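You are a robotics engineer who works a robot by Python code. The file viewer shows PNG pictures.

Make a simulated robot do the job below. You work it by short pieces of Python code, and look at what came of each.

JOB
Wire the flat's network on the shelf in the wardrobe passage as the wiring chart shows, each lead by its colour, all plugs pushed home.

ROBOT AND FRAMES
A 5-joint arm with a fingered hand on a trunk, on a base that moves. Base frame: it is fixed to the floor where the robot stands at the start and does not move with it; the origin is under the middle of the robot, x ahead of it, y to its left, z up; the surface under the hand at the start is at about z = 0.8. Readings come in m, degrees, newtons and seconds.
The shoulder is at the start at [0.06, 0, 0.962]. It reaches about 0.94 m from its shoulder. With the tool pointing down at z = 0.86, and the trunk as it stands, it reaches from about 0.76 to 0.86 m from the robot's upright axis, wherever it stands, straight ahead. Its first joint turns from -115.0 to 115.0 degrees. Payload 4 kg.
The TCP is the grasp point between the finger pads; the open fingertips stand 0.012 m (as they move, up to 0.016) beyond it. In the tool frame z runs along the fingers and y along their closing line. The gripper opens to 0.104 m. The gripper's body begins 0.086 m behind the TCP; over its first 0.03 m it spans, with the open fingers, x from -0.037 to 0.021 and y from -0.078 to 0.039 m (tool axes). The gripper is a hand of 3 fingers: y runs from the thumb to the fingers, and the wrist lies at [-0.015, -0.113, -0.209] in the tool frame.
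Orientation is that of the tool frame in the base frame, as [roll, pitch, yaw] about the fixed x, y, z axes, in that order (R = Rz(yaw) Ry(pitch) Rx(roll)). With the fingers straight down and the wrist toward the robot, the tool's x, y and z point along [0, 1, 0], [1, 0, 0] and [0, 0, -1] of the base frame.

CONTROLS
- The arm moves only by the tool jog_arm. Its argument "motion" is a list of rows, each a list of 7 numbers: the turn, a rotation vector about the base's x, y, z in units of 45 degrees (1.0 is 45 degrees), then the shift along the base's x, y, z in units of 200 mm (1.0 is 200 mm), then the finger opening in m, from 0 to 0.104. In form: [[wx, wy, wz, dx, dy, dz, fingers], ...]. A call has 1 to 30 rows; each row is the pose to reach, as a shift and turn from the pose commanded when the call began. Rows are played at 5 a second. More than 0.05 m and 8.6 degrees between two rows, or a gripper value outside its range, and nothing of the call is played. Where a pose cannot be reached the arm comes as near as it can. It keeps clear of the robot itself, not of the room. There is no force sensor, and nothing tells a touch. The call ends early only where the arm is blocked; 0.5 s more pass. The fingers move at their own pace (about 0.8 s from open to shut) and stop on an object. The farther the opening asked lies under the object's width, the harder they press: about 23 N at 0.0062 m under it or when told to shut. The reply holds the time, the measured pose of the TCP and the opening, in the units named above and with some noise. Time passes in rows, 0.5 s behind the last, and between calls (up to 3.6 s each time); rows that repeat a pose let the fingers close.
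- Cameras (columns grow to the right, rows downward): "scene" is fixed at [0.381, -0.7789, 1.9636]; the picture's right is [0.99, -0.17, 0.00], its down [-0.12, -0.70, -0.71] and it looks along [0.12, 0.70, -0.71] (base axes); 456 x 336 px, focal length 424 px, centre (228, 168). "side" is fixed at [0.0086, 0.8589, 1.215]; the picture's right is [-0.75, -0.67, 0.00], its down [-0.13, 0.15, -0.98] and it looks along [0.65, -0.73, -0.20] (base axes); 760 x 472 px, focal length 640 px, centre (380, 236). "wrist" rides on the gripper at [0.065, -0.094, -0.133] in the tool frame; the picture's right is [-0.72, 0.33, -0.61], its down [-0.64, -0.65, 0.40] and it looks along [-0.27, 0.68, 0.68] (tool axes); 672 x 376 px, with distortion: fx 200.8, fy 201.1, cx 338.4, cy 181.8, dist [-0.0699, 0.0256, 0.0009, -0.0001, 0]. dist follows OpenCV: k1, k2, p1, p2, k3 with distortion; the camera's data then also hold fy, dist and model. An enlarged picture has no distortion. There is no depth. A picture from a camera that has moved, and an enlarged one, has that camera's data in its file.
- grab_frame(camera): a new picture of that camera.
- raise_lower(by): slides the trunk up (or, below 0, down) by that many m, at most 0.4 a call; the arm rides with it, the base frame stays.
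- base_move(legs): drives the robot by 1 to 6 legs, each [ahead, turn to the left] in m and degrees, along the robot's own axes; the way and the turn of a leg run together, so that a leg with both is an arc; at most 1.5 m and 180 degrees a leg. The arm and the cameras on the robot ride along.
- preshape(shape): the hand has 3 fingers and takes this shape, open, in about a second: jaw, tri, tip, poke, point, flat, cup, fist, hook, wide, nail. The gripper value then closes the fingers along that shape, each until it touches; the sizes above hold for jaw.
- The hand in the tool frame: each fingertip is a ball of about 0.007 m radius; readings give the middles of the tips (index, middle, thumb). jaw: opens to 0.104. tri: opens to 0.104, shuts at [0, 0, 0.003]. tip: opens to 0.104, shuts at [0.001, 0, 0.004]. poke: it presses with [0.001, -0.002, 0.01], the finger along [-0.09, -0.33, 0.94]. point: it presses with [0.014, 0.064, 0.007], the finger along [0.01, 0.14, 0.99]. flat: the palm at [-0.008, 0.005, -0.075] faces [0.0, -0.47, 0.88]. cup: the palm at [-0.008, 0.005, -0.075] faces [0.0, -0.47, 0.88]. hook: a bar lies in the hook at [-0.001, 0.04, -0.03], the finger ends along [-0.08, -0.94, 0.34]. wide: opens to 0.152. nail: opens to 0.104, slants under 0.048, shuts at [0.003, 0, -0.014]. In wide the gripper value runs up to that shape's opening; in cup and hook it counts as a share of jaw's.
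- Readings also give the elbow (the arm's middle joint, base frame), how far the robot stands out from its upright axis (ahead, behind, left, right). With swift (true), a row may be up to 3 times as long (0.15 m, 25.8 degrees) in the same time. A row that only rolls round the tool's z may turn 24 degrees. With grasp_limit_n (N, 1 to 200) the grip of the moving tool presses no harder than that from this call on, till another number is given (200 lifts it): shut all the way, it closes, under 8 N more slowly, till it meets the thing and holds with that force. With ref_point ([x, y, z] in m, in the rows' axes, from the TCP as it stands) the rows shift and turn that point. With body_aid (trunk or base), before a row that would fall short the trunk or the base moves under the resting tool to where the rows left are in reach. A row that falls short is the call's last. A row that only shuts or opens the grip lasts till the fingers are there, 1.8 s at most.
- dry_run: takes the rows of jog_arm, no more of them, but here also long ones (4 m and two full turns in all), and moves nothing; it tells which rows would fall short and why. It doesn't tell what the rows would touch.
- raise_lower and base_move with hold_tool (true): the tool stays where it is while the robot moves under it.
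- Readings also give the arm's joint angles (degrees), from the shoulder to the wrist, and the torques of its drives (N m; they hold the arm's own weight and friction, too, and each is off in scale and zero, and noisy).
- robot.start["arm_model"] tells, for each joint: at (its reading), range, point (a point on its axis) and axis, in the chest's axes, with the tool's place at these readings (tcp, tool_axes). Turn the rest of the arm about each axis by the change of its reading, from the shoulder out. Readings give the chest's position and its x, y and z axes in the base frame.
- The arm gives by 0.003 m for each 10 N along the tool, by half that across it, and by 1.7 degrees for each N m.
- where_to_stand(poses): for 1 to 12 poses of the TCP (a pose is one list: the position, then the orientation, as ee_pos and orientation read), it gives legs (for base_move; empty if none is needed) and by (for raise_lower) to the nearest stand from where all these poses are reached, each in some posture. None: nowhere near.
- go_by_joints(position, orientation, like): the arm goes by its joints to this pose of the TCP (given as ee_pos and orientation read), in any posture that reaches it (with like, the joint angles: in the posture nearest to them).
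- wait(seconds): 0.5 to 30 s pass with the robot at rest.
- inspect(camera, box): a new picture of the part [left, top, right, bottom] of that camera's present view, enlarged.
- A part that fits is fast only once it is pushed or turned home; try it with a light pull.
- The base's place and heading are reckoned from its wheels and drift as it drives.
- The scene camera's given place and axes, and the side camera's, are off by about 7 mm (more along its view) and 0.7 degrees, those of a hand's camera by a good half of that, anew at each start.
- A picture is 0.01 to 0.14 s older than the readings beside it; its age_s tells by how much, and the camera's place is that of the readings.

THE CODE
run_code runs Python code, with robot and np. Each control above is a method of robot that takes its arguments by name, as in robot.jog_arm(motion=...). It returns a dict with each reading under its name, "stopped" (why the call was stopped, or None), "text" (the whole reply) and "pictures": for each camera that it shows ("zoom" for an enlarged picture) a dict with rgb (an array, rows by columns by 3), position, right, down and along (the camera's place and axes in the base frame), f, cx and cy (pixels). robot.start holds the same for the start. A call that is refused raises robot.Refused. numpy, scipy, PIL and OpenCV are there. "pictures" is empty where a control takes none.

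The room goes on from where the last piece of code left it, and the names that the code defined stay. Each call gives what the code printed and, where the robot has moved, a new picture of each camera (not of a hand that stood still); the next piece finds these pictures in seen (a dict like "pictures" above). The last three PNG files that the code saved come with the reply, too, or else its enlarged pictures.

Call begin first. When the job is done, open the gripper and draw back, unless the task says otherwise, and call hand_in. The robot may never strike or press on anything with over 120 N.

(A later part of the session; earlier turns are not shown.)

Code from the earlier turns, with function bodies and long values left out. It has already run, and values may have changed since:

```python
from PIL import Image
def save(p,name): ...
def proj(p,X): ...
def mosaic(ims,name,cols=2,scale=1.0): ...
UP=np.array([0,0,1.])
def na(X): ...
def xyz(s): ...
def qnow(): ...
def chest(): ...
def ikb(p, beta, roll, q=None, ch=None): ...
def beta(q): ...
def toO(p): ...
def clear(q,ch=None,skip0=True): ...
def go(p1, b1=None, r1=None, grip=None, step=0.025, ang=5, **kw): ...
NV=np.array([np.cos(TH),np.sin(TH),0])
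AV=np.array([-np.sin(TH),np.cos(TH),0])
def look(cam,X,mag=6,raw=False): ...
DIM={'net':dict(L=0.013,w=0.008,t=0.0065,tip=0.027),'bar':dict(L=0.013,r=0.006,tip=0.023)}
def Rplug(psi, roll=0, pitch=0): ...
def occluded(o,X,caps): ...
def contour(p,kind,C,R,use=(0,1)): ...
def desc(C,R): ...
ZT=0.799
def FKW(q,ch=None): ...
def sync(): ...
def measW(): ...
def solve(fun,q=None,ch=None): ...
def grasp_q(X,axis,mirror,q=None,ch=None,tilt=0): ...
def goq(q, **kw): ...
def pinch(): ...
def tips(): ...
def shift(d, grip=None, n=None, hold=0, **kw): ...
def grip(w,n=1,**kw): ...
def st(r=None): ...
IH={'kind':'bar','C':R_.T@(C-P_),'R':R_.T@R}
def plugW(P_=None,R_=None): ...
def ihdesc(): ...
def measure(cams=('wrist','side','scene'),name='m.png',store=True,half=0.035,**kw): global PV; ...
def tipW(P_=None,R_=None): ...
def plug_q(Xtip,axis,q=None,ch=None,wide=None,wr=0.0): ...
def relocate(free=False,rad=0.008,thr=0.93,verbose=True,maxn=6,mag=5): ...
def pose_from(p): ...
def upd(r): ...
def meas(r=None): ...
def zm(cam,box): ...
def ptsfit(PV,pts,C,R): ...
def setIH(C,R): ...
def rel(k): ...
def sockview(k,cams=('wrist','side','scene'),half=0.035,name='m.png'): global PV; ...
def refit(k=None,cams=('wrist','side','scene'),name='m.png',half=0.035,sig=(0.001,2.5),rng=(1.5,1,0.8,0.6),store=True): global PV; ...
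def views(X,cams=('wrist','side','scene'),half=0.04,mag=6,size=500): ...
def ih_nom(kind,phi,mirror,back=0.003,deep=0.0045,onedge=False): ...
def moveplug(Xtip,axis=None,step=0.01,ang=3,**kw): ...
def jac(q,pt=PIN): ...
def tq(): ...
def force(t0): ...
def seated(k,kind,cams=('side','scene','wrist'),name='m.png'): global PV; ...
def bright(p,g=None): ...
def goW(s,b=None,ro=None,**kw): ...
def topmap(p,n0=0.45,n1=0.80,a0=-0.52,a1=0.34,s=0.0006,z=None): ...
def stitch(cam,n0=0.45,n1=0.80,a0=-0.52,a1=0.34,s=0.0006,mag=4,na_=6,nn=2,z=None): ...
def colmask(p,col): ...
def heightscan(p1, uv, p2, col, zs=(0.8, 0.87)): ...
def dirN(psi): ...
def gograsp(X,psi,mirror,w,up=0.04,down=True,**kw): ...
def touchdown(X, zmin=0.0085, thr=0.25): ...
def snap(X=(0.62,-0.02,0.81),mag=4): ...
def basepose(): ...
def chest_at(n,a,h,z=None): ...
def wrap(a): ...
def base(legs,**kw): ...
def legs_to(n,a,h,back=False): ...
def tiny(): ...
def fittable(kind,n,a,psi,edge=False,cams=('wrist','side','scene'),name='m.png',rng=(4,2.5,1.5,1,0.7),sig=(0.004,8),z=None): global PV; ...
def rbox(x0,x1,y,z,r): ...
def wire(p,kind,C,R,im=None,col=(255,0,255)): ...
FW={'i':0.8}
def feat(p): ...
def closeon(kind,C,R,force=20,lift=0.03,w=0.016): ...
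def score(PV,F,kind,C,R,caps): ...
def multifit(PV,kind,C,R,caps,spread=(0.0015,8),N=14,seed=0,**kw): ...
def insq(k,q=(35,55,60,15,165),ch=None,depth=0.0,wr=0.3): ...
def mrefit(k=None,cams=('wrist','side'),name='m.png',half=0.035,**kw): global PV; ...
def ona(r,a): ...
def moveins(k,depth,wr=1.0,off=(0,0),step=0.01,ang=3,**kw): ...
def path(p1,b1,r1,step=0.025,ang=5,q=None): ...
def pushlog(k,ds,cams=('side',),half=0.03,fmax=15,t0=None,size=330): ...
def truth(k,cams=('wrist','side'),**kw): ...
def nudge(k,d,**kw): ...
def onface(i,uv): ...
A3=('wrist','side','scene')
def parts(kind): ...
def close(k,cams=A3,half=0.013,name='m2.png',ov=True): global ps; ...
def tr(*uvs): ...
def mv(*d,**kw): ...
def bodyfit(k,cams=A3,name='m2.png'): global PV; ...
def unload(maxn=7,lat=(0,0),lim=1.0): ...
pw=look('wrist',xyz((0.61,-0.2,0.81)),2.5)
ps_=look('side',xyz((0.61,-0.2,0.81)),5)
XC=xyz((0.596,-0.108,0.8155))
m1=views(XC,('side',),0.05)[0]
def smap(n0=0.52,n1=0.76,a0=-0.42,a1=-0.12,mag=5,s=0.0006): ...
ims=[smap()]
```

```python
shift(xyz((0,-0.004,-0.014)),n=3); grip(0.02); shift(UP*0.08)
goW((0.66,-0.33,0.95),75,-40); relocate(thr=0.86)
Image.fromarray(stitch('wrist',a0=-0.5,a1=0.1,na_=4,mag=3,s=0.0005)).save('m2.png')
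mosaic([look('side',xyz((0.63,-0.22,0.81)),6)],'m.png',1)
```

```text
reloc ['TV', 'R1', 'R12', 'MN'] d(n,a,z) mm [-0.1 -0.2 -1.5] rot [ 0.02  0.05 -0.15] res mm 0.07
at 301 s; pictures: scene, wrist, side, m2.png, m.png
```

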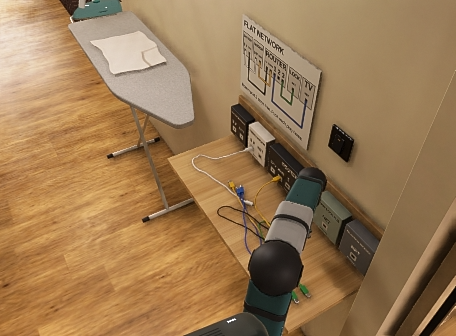

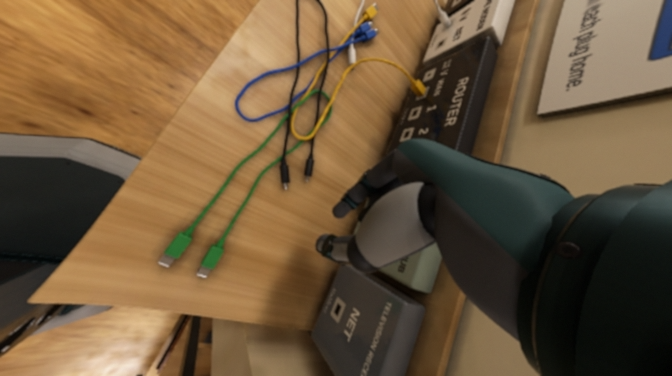

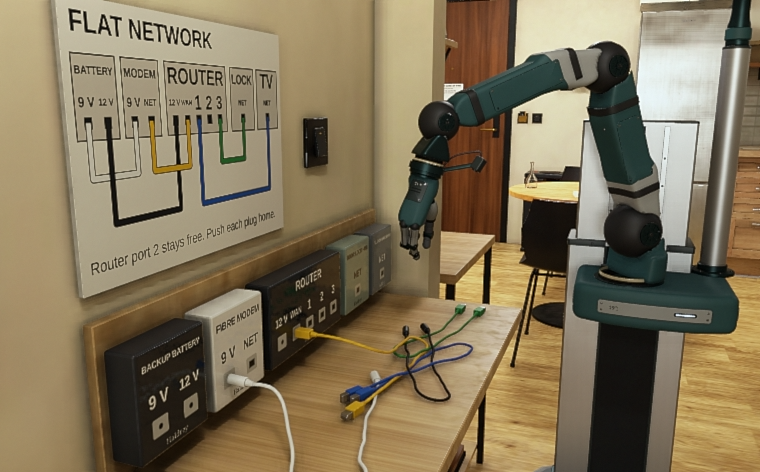

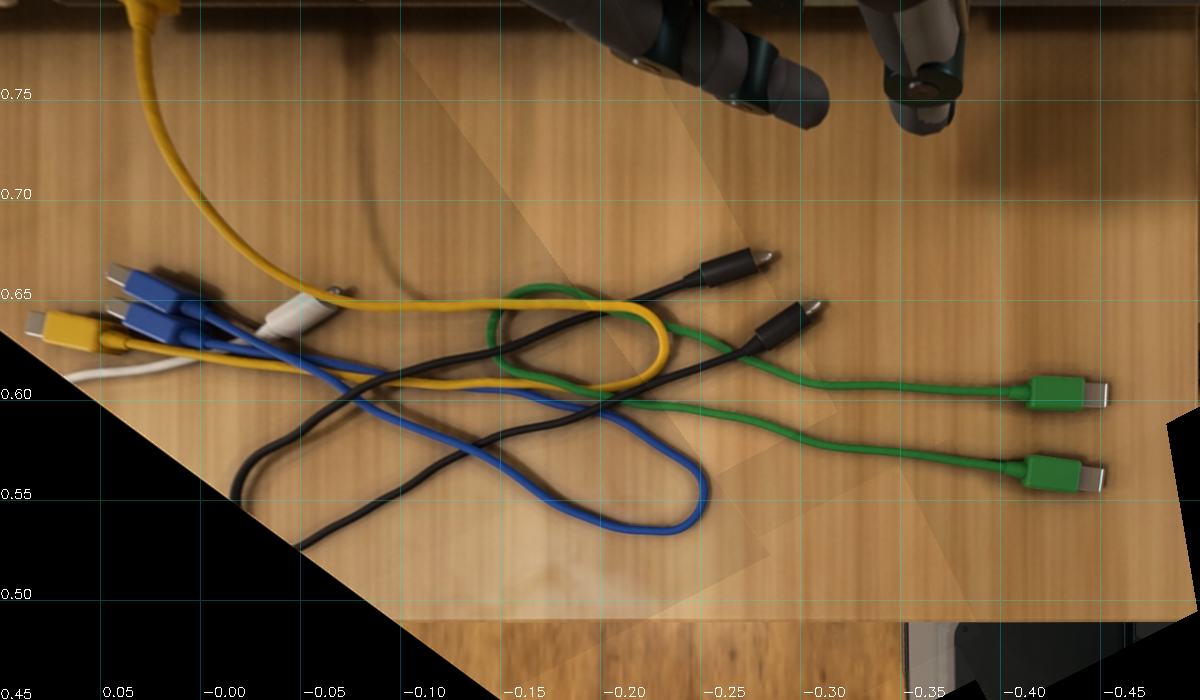

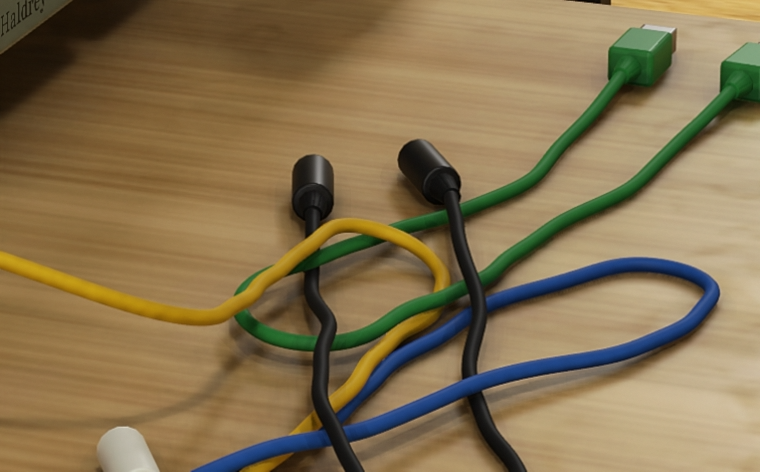

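```python
FW['i']=0.8
C,R=fittable('bar',0.637,-0.291,-53,cams=('wrist','side'),rng=(2.5,1.5,1,0.7)); psi=np.degrees(np.arctan2(R[:,0]@AV,R[:,0]@NV))
XG=C.copy(); XG[2]=ZT+0.009
gograsp(XG,psi,True,0.021,up=0.06); relocate(thr=0.86); mosaic([wire(p,'bar',C,R) for p in views(C,('wrist','side'))],'m2.png',2)
```

```text
n,a,z [ 0.6362 -0.2908  0.805 ] psi -55.9 pitch 0.7 roll -29.6
q [ 50.9  13.7 129.6  -0.4   7.3] phi -4.5 err 0.00 (np.float64(0.0368), 'h1', 'shelf')
reloc ['R3', 'R2', 'R1'] d(n,a,z) mm [0.5 1.6 0.2] rot [ 0.   -0.   -0.01] res mm 0.06
at 305 s; pictures: scene, wrist, side, m.png, m2.png
```

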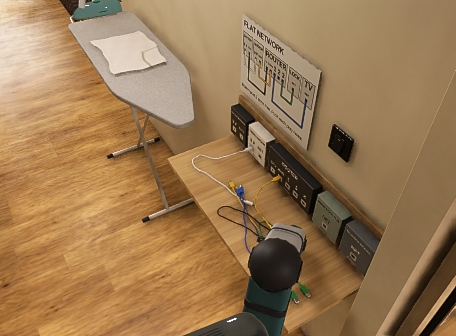

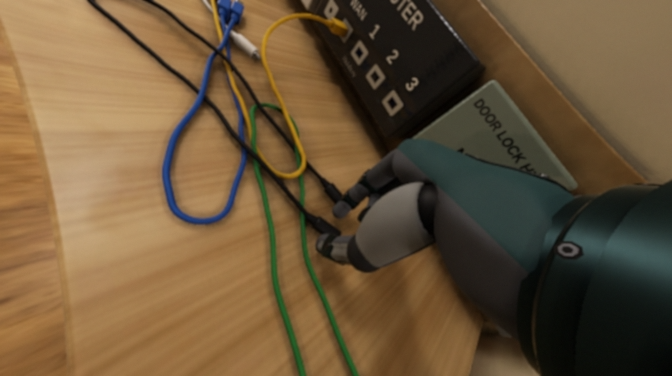

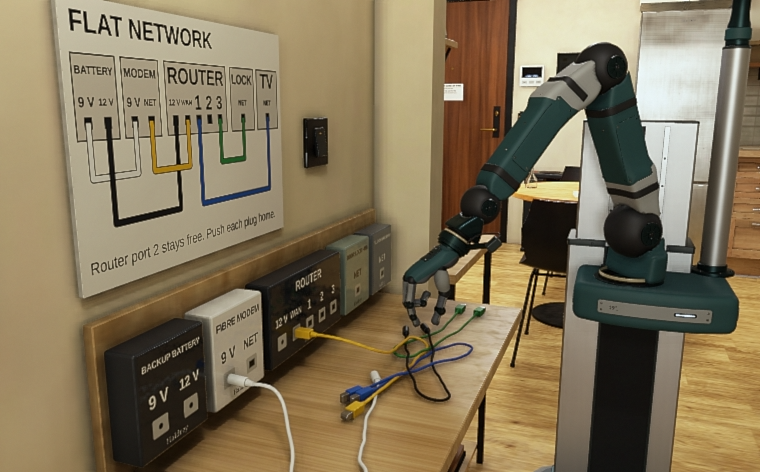

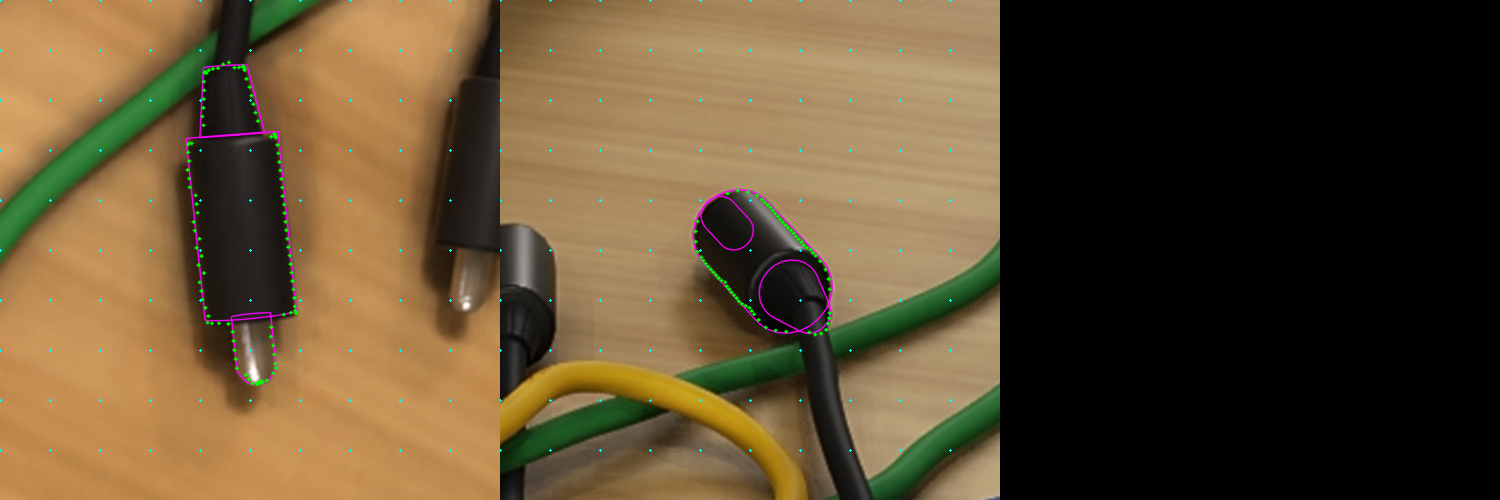

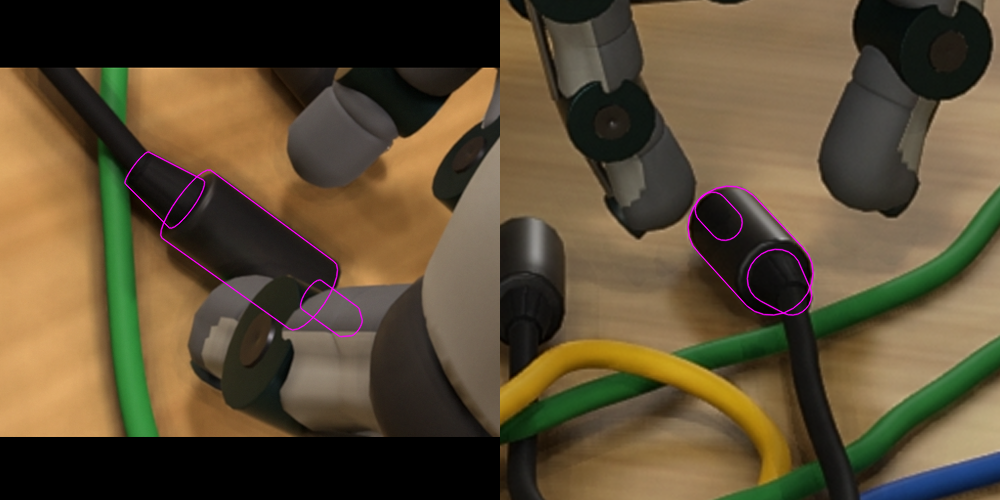

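```python
touchdown(XG); closeon('bar',C,R,force=6,lift=0.025)
def lowtip(q):
    P_,R_=FKW(q); return min((P_+R_@np.array(t))[2]-r for t,r in[((0,0.013,0.006),0.009),((0,-0.013,0.006),0.009),((0.004,0.033,-0.034),0.011),((-0.015,0.033,-0.032),0.011),((-0.012,0.004,-0.032),0.01),((0,0.025,-0.009),0.011),((0,-0.026,-0.015),0.011),((-0.004,0.03,-0.085),0.022)])-ZT
def placeq(n,a,psi,pitch=0,gap=0.002,q=None,zc=0.0068):
    ax=Rplug(psi,0,pitch)[:,0]; L=DIM[IH['kind']]['tip']; X=xyz((n,a,ZT+zc))+ax*L; sync()
    q,e=plug_q(X,ax,q); dz=max(0,gap-lowtip(q)); q,e=plug_q(X+UP*dz,ax,q); P_,R_=FKW(q)
    print('place q',q.round(1),'beta %.0f'%beta(q),'drop mm %.1f'%(dz*1000),'y incl %.0f'%np.degrees(np.arcsin(-R_[2,1])),'err %.2f'%np.linalg.norm(e),clear(q)); return q,X+UP*dz,ax
q,X,ax=placeq(0.553,-0.29,-95)
q1,_=plug_q(X+UP*0.025,ax,q); goq(q1,step=0.012); sync(); st()
q1,_=plug_q(X,ax,q); goq(q1,step=0.008); sync(); st(); grip(0.022,2)
R_=measW()[1]; shift(-R_[:,2]*0.02+UP*0.01,n=3); shift(UP*0.06)
mosaic([look('side',xyz((0.6,-0.27,0.81)),6)],'m.png',1)
```

```text
down at [ 0.637  -0.2893  0.8073] F [-1.4 -0.2  0.5]
n,a,z [ 0.6362 -0.2908  0.805 ] psi -55.9 pitch 0.7 roll -29.6 | in hand: C [-0.9 -1.5  6.7] phi -3.8 skew 0.1
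pinch [ 0.6372 -0.2894  0.8074] w 0.0133 tips [[1.1, 9.6, 2.6], [0.7, -11.3, 2.1]] tq [ 0.18 -7.24 -5.56 -0.54 -0.07] 
pinch [ 0.6387 -0.2878  0.8311] w 0.0131 tips [[1.1, 9.6, 2.6], [0.7, -11.3, 2.1]] tq [ 0.12 -8.16 -6.79 -0.68 -0.01] 
place q [ 46.4  16.1 117.9  42.2  51.5] beta 86 drop mm 11.8 y incl 35 err 0.00 (np.float64(0.023), 'h1', 'shelf')
pinch [ 0.5547 -0.2917  0.8436] w 0.0132 tips [[1.1, 9.6, 2.6], [0.7, -11.3, 2.1]] tq [-0.15 -8.13 -7.68 -0.14  0.03] 
pinch [ 0.555  -0.2898  0.818 ] w 0.0131 tips [[1.1, 9.6, 2.6], [0.7, -11.3, 2.1]] tq [-0.47 -9.25 -6.81 -0.31 -0.04]
at 319 s; pictures: scene, wrist, side, m.png
```

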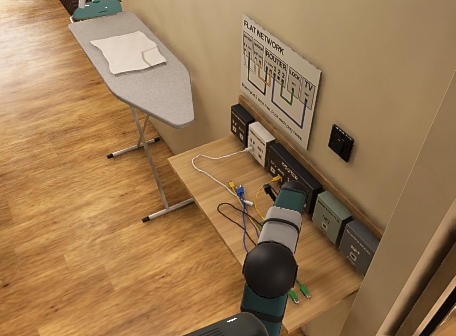

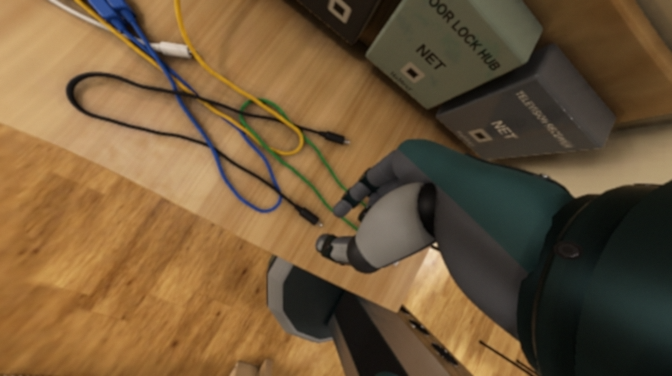

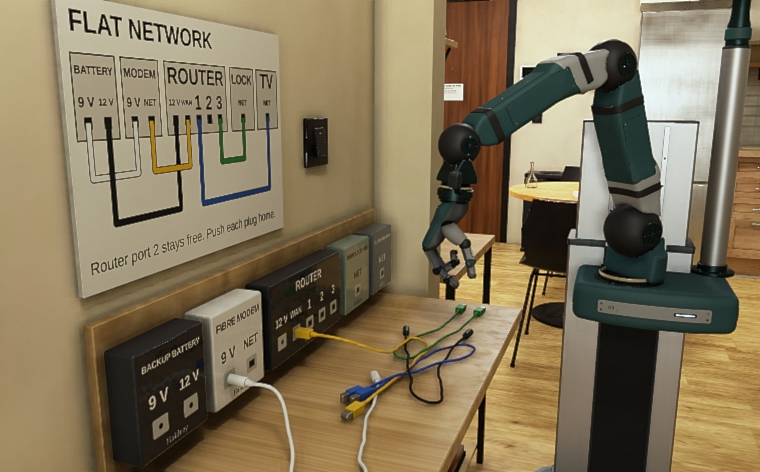

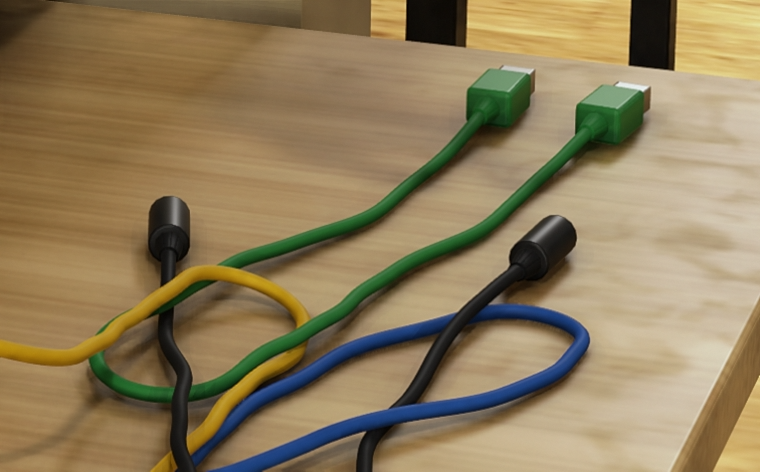

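```python
goW((0.66,-0.36,0.93),70,-40); relocate(thr=0.86); FW['i']=0.35
C,R=fittable('net',0.603,-0.427,-92,cams=('wrist','side'),rng=(3,2,1,0.7)); 
def psiof(R): return np.degrees(np.arctan2(R[:,0]@AV,R[:,0]@NV))
XG=C.copy(); XG[2]=ZT+0.009
gograsp(XG,psiof(R),True,0.025,up=0.06); mosaic([wire(p,'net',C,R) for p in views(C,('wrist','side'))],'m2.png',2)
```

```text
reloc ['TV', 'R3', 'R2', 'R1', 'R12', 'MN'] d(n,a,z) mm [-0.1 -1.3 -0.2] rot [-0.07 -0.03  0.1 ] res mm 0.08
n,a,z [ 0.602  -0.4278  0.8041] psi -91.8 pitch 3.8 roll 0.3
q [ 65.9  -0.2 147.    1.3  29.5] phi -15.0 err 8.83 (np.float64(0.031), 'h1', 'shelf')
Traceback (most recent call last):
  File "code93", line 6, in <module>
    gograsp(XG,psiof(R),True,0.025,up=0.06); mosaic([wire(p,'net',C,R) for p in views(C,('wrist','side'))],'m2.png',2)
    ~~~~~~~^^^^^^^^^^^^^^^^^^^^^^^^^^^^^^^^
  File "code50", line 5, in gograsp
    if e>0.5: raise Exception('no ik')
              ^^^^^^^^^^^^^^^^^^^^^^^^
Exception: no ik
at 323 s; pictures: scene, wrist, side, m.png
```

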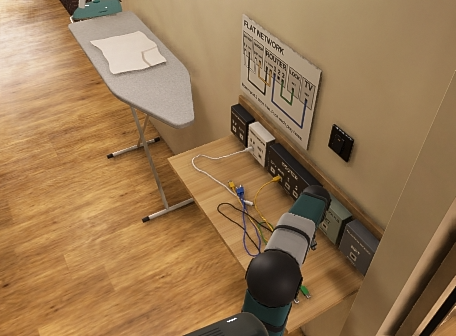

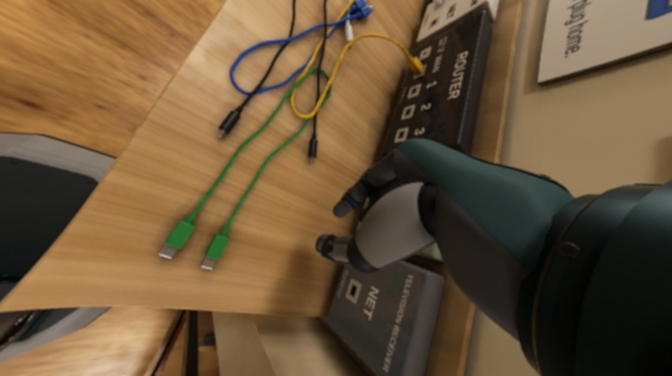

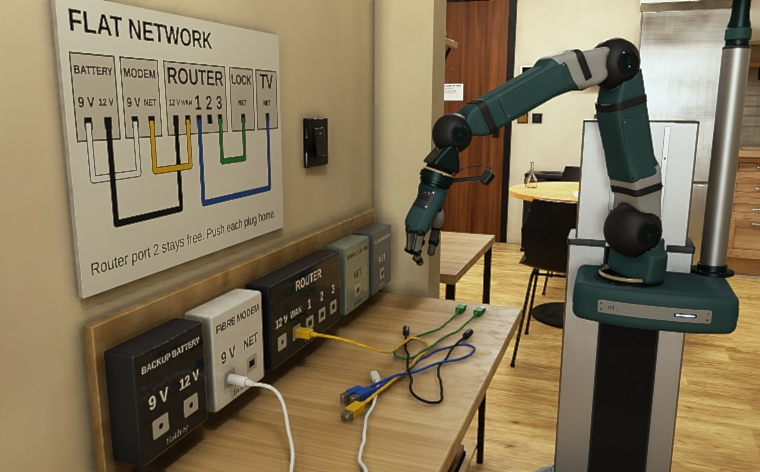

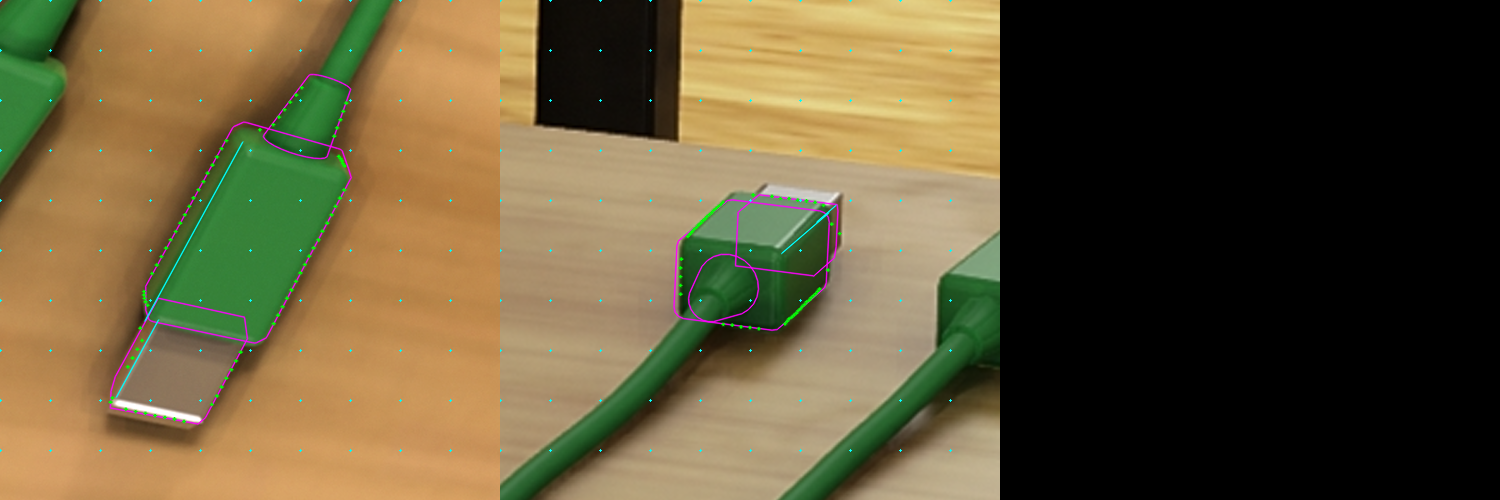

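```python
def trunk(by):
    r=upd(robot.raise_lower(by=float(by))); sync(); print('chest',r['chest position'],r['stopped'] or '')
trunk(0.15); goW((0.64,-0.36,0.95),60,20); relocate(thr=0.86)
gograsp(XG,psiof(R),True,0.025,up=0.06); relocate(thr=0.86); mosaic([wire(p,'net',C,R) for p in views(C,('wrist','side'))],'m2.png',2)
```

```text
chest [0.4961, -0.5397, 1.1112] 
reloc ['LK', 'R3', 'R2', 'R1', 'R12'] d(n,a,z) mm [-0.2  0.6 -0.5] rot [0.03 0.03 0.02] res mm 0.07
q [ 65.9  33.2 147.  -34.1  30.3] phi -16.3 err 7.23 (np.float64(0.0306), 'h1', 'shelf')
Traceback (most recent call last):
  File "code94", line 5, in <module>
    gograsp(XG,psiof(R),True,0.025,up=0.06); relocate(thr=0.86); mosaic([wire(p,'net',C,R) for p in views(C,('wrist','side'))],'m2.png',2)
    ~~~~~~~^^^^^^^^^^^^^^^^^^^^^^^^^^^^^^^^
  File "code50", line 5, in gograsp
    if e>0.5: raise Exception('no ik')
              ^^^^^^^^^^^^^^^^^^^^^^^^
Exception: no ik
at 329 s; pictures: scene, wrist, side, 1025_zoom.png, 1026_zoom.png, 1027_zoom.png
```

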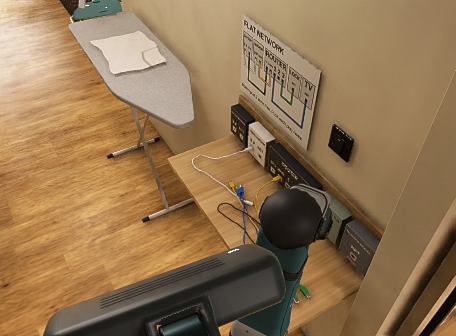

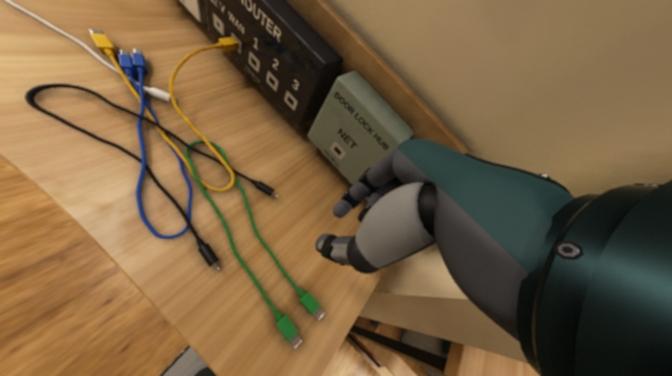

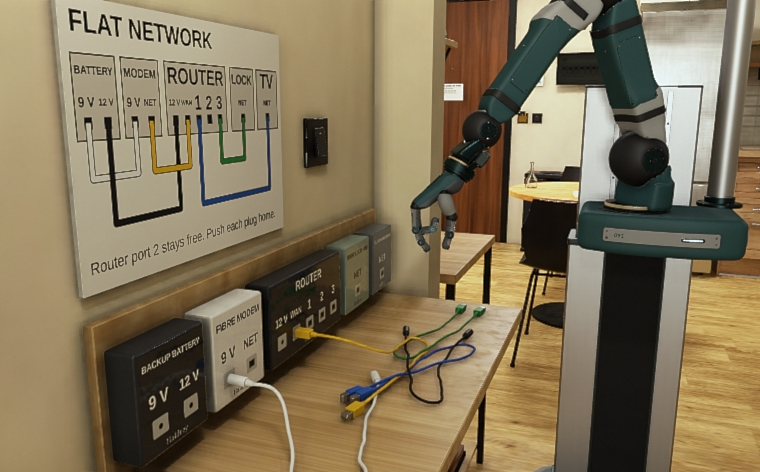

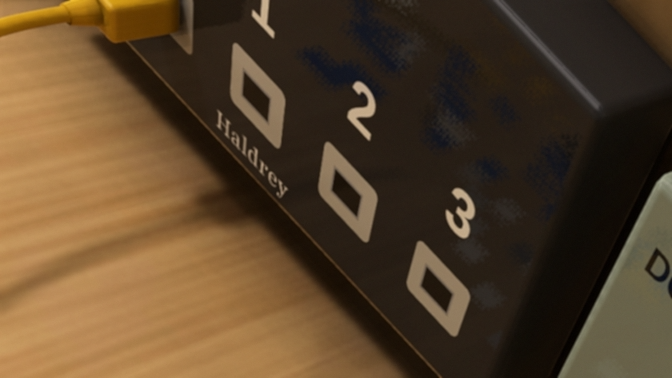

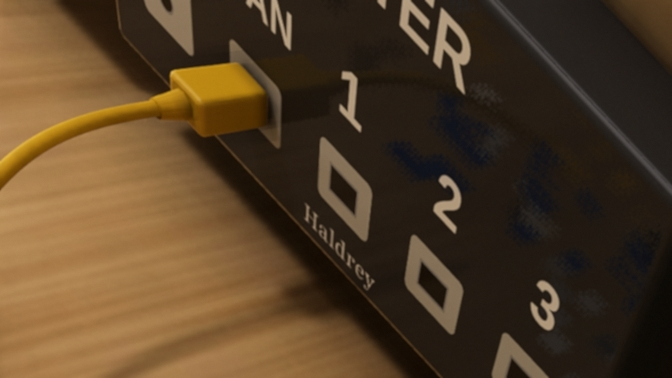

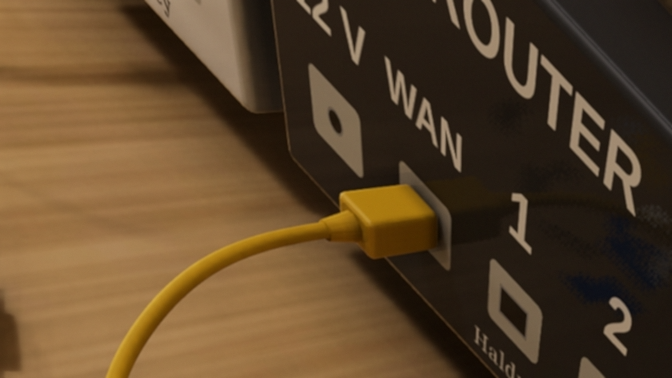

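```python
def stow(q1=None,z=1.06):
    p=na(pinch()); 
    if p[2]<z-0.08: shift(UP*(z-0.06-p[2]))
    q=qnow(); c=chest()[0]; h=np.radians(-(q[0] if q1 is None else q1)); C_=chest()[1]
    go(c*[1,1,0]+C_@np.array([0.06+0.40*np.cos(h),0.40*np.sin(h),0])+UP*z,70,20); sync()
def drive(n,a,h,back=False):
    L=legs_to(n,a,h,back); print(np.round(L,2)); base([l for l in L if abs(l[0])>1e-3 or abs(l[1])>0.3])
stow(60); drive(0.17,-0.44,90)
goW((0.60,-0.27,0.94),55,10); relocate(free=True,rad=0.02,thr=0.88,mag=3.5,maxn=8); relocate(free=True,thr=0.86,maxn=8); print(basepose()); tiny()
```

```text
[[  0.    25.94]
 [  0.26   0.  ]
 [  0.   -26.77]]
base [ 0.171 -0.437 89.842] dt 4.5  []
reloc ['R3', 'R2', 'R1', 'R12'] d(n,a,z) mm [-2.7 -3.2 -0.6] rot [-0.02  0.02  0.17] res mm 0.03
reloc ['R3', 'R2', 'R1', 'R12'] d(n,a,z) mm [-0.1  0.  -0. ] rot [ 0.    0.   -0.01] res mm 0.06
[ 0.1681 -0.4416 90.0765]
at 337 s; pictures: scene, wrist, side, t.png
```

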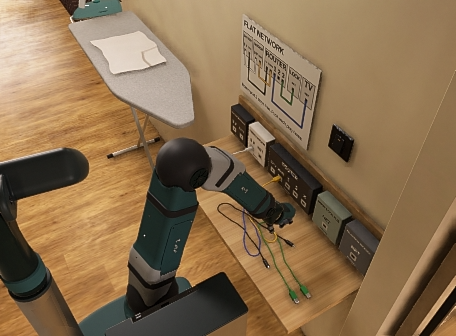

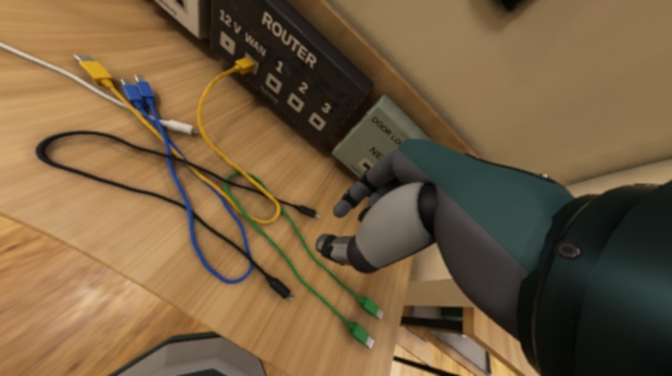

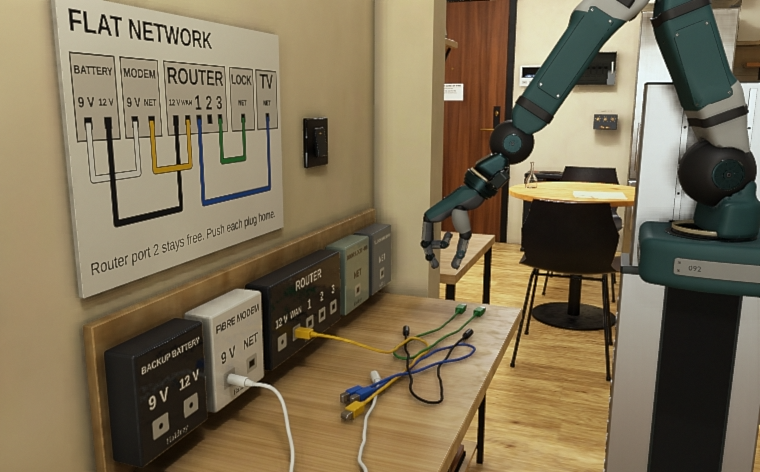

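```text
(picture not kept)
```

```python
gograsp(XG,psiof(R),True,0.025,up=0.06); relocate(thr=0.86); mosaic([wire(p,'net',C,R) for p in views(C,('wrist','side','scene'))],'m2.png',3); print(tips())
```

```text
q [ 97.7  35.2 135.1 -27.4  -7.5] phi 4.5 err 0.00 (np.float64(0.0359), 'h1', 'shelf')
reloc ['LK', 'TV'] d(n,a,z) mm [1.1 0.1 0.8] rot [ 0.02 -0.02  0.02] res mm 0.03
[[ 0.6232 -0.4278  0.8224]
 [ 0.5836 -0.4268  0.8226]]
at 341 s; pictures: scene, wrist, side, m2.png
```

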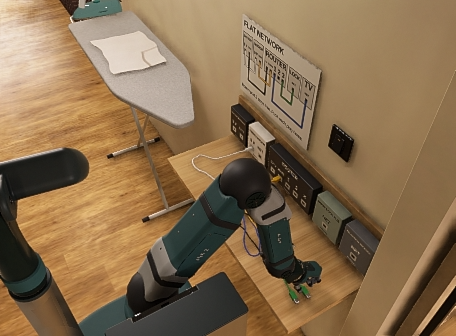

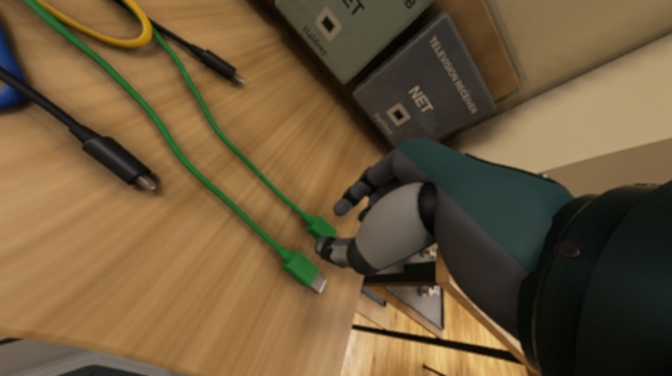

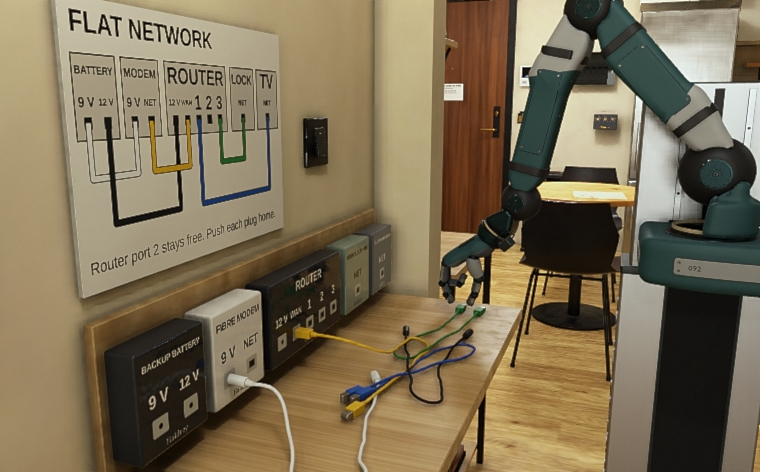

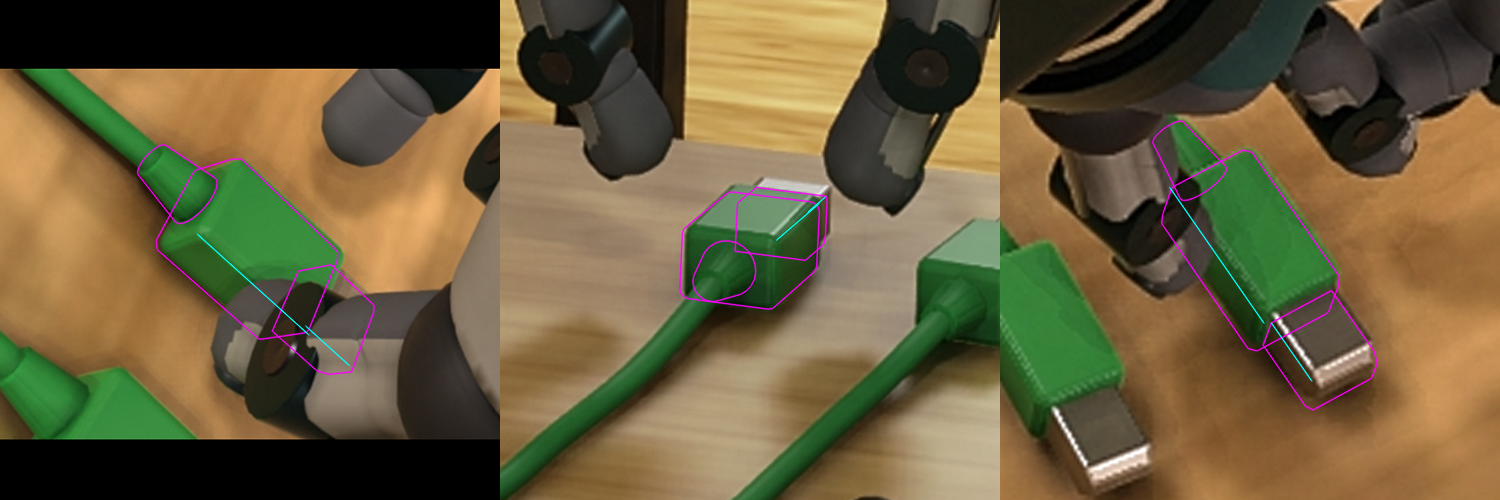

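```python
C[2]=ZT+0.006; R=Rplug(psiof(R)); touchdown(XG); closeon('net',C,R,force=8,lift=0.02,w=0.02)
goW((0.615,-0.385,0.90),step=0.015); goW((0.67,-0.36,0.93),step=0.015); m1=look('side',xyz((0.67,-0.25,0.83)),6)
goW((0.72,-0.35,0.925),step=0.015); m2=look('side',xyz((0.67,-0.25,0.83)),6); st()
mosaic([m1,m2],'m.png',2)
```

```text
down at [ 0.6015 -0.429   0.8066] F [-2.9  0.6 -0.7]
n,a,z [ 0.602  -0.4278  0.805 ] psi -91.8 pitch 0.0 roll 0.0 | in hand: C [1.3 0.5 6. ] phi 4.3 skew 0.3
pinch [ 0.6009 -0.4286  0.8053] w 0.0198 tips [[0.9, 13.2, 3.6], [-0.4, -14.2, 1.6]] tq [ 0.07 -8.64 -2.37 -0.34 -0.02] 
pinch [ 0.6014 -0.4289  0.8253] w 0.0193 tips [[0.9, 13.2, 3.6], [-0.4, -14.2, 1.6]] tq [ 0.15 -9.79 -3.74 -0.68 -0.04] 
pinch [ 0.7209 -0.3496  0.9209] w 0.0193 tips [[0.9, 13.2, 3.6], [-0.4, -14.2, 1.6]] tq [ -0.07 -10.58  -7.3   -0.85  -0.01]
at 352 s; pictures: scene, wrist, side, m.png
```

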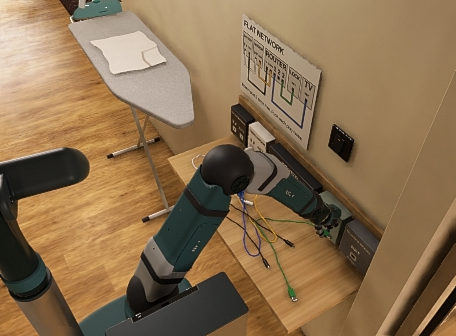

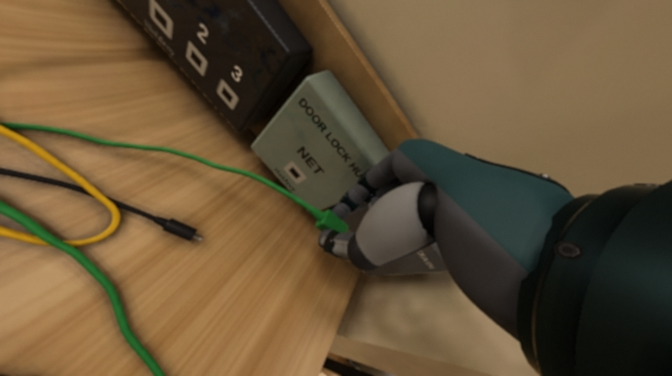

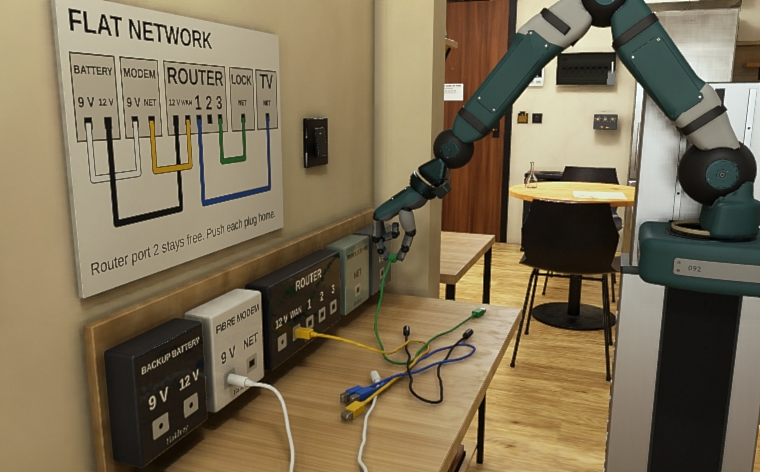

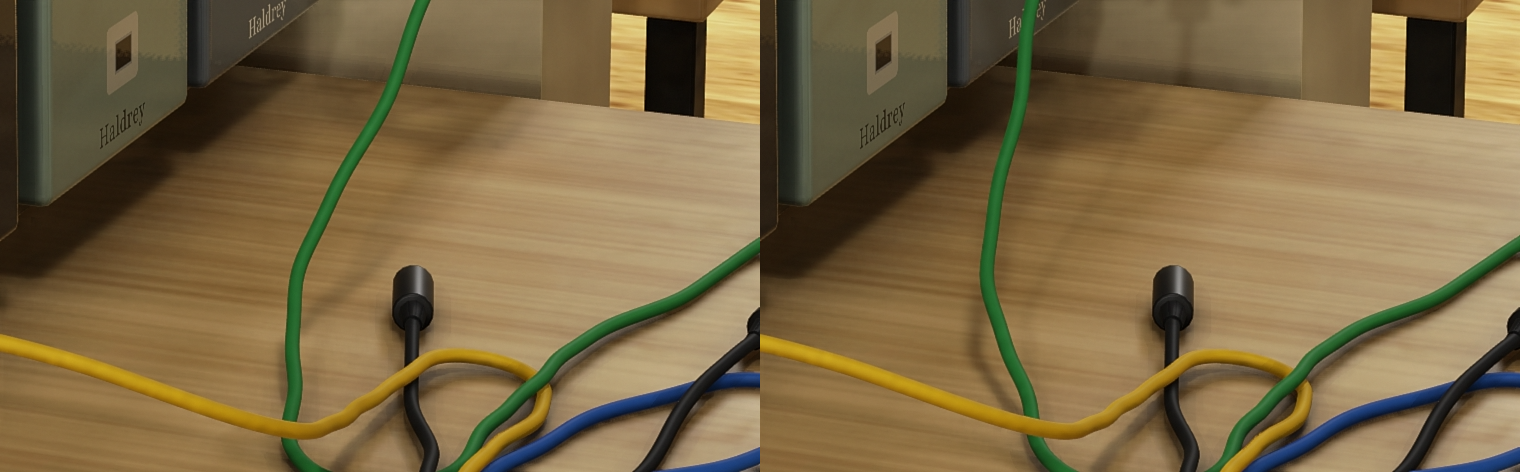

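```python
import inspect as _ins
names=[k for k,v in globals().items() if callable(v) and getattr(v,'__module__',None) in ('__main__',None,'builtins') and not k.startswith('_')]
print(len(names))
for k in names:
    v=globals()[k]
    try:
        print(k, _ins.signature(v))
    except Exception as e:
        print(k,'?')
st()
```

```text
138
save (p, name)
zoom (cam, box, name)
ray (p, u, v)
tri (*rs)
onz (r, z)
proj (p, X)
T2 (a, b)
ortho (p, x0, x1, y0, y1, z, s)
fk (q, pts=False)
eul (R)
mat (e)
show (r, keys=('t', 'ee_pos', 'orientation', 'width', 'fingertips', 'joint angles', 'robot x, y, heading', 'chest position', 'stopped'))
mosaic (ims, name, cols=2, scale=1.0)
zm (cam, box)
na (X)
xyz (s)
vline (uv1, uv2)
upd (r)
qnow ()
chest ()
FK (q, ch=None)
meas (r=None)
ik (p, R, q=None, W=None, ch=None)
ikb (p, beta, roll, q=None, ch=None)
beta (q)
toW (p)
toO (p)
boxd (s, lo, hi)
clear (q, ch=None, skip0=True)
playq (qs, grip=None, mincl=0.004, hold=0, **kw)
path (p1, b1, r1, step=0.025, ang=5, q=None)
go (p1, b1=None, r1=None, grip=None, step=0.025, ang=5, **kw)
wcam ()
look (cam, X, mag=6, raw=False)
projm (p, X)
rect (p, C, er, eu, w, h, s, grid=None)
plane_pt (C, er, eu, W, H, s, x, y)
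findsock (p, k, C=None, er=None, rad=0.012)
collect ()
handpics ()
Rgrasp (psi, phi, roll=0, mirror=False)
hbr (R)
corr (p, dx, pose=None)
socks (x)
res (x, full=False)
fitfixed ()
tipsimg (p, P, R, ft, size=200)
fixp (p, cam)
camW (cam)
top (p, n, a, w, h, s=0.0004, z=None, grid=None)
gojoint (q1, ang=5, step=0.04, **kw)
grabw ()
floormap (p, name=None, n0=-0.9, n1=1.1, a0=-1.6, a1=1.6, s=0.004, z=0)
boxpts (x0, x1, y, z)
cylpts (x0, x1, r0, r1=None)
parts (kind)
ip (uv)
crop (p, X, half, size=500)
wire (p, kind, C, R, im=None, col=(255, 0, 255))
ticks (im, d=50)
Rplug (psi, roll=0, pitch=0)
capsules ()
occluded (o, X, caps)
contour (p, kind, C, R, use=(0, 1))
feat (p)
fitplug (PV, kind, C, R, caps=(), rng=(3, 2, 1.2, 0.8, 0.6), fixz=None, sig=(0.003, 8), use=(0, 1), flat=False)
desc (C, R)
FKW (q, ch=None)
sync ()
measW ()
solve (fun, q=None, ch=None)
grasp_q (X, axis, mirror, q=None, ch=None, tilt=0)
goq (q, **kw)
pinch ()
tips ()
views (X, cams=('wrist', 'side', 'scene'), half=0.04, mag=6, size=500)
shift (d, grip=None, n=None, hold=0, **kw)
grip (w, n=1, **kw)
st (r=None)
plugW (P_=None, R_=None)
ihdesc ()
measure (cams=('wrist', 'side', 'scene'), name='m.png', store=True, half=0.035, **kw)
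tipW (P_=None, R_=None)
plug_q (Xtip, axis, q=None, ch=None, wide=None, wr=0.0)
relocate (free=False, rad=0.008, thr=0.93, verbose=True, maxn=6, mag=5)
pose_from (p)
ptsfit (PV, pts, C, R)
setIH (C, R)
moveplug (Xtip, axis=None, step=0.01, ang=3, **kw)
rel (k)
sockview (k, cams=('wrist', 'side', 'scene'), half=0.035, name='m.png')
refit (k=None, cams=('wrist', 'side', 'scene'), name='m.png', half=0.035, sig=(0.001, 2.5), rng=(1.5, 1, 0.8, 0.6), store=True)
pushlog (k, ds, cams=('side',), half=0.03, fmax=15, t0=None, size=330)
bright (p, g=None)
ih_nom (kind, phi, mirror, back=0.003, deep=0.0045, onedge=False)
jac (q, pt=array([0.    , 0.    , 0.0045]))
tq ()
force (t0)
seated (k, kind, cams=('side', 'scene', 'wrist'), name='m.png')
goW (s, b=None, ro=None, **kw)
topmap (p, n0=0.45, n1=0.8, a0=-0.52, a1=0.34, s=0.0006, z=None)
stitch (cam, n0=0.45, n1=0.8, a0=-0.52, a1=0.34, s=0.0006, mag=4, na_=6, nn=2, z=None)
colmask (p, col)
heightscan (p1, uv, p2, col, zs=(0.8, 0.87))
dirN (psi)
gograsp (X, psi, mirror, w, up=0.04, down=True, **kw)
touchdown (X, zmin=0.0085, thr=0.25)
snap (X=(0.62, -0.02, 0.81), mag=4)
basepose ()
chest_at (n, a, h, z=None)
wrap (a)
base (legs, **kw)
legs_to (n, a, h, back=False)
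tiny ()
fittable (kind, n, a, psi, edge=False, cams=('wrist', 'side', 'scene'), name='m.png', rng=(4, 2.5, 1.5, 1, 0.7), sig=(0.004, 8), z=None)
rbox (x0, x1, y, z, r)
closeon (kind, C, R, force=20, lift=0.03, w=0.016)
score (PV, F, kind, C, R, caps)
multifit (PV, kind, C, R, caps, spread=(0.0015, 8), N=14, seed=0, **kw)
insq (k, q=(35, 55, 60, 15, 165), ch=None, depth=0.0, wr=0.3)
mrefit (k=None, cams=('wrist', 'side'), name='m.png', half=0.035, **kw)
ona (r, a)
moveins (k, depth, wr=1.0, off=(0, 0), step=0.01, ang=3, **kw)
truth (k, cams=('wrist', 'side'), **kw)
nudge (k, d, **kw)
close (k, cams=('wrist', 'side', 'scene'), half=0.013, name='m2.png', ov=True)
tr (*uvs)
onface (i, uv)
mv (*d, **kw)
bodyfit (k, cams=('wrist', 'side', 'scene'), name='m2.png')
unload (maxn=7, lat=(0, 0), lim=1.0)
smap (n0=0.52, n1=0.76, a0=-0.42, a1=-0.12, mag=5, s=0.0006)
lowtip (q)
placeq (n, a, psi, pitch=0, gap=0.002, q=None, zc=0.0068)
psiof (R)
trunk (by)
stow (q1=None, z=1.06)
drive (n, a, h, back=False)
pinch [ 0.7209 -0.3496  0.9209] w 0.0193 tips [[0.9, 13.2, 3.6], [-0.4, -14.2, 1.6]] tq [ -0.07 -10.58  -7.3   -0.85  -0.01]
at 352 s; pictures: none, as the robot has not moved
```

```python
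for c in ['scene','side','wrist']:
    r=robot.grab_frame(camera=c)
    save(r['pictures'][c],c+'.png')
```

```text
at 352 s; pictures: scene.png, side.png, wrist.png
```

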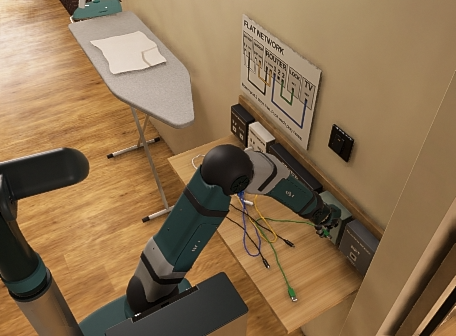

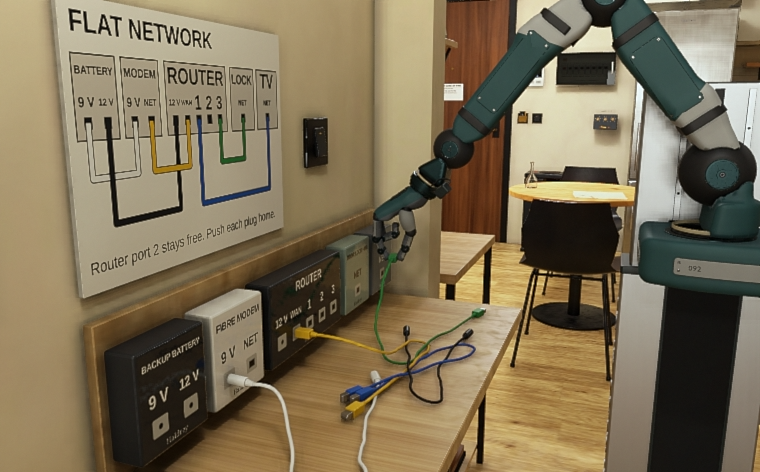

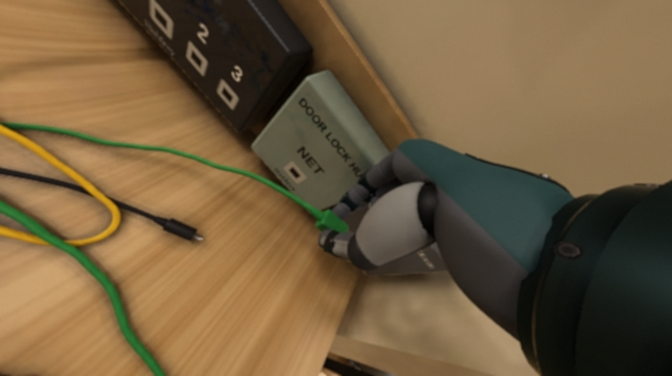

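```python
print(qnow(),beta(qnow()),desc(*plugW()))
for psi in (-80,-85,-90,-95):
    placeq(0.712,-0.395,psi)
```

```text
[ 87.9  27.9 113.9   1.2  -7.2] 52.994255387066204 n,a,z [ 0.7212 -0.3484  0.9193] psi -81.7 pitch -0.0 roll -0.2
place q [ 92.3  45.8  97.7  19.1 -14. ] beta 73 drop mm 8.4 y incl 20 err 0.00 (np.float64(-0.018), 'h4', 'dev')
place q [ 92.6  42.6 108.3   0.3  -9. ] beta 61 drop mm 5.9 y incl 8 err 0.00 (np.float64(-0.003), 'h4', 'dev')
place q [  93.2   68.5  122.3 -105.3   -2.1] beta -5 drop mm 17.2 y incl -58 err 0.58 (np.float64(-0.0116), 'h8', 'shelf')
place q [ 93.2  91.   12.3 105.3  -0.8] beta 119 drop mm 20.9 y incl 66 err 2.72 (np.float64(-0.0931), 'fore', 'wall')
at 352 s; pictures: none, as the robot has not moved
```

```python
q,e=ikb(toO(xyz((0.712,-0.395,0.8095))),53,-7.2); print(q,clear(q),lowtip(q),desc(*plugW(*FKW(q))))
goW((0.712,-0.385,0.86),53,-7.2,step=0.015)
goW((0.712,-0.395,0.818),53,-7.2,step=0.012); st(); print(desc(*plugW()))
mosaic(views(pinch(),A3,0.06),'m.png',3)
```

```text
[ 92.7063  43.1492 114.2254 -14.3689  -7.2   ] (np.float64(0.0097), 'h4', 'dev') -0.006368028792829161 n,a,z [ 0.7117 -0.3944  0.8016] psi -86.5 pitch -0.0 roll -0.2
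pinch [ 0.7136 -0.3976  0.8155] w 0.0193 tips [[0.9, 13.2, 3.6], [-0.4, -14.2, 1.6]] tq [  0.   -11.72  -5.55  -0.69   0.01] 
n,a,z [ 0.714  -0.3964  0.8139] psi -86.8 pitch -0.2 roll -0.2
at 355 s; pictures: scene, wrist, side, m.png
```

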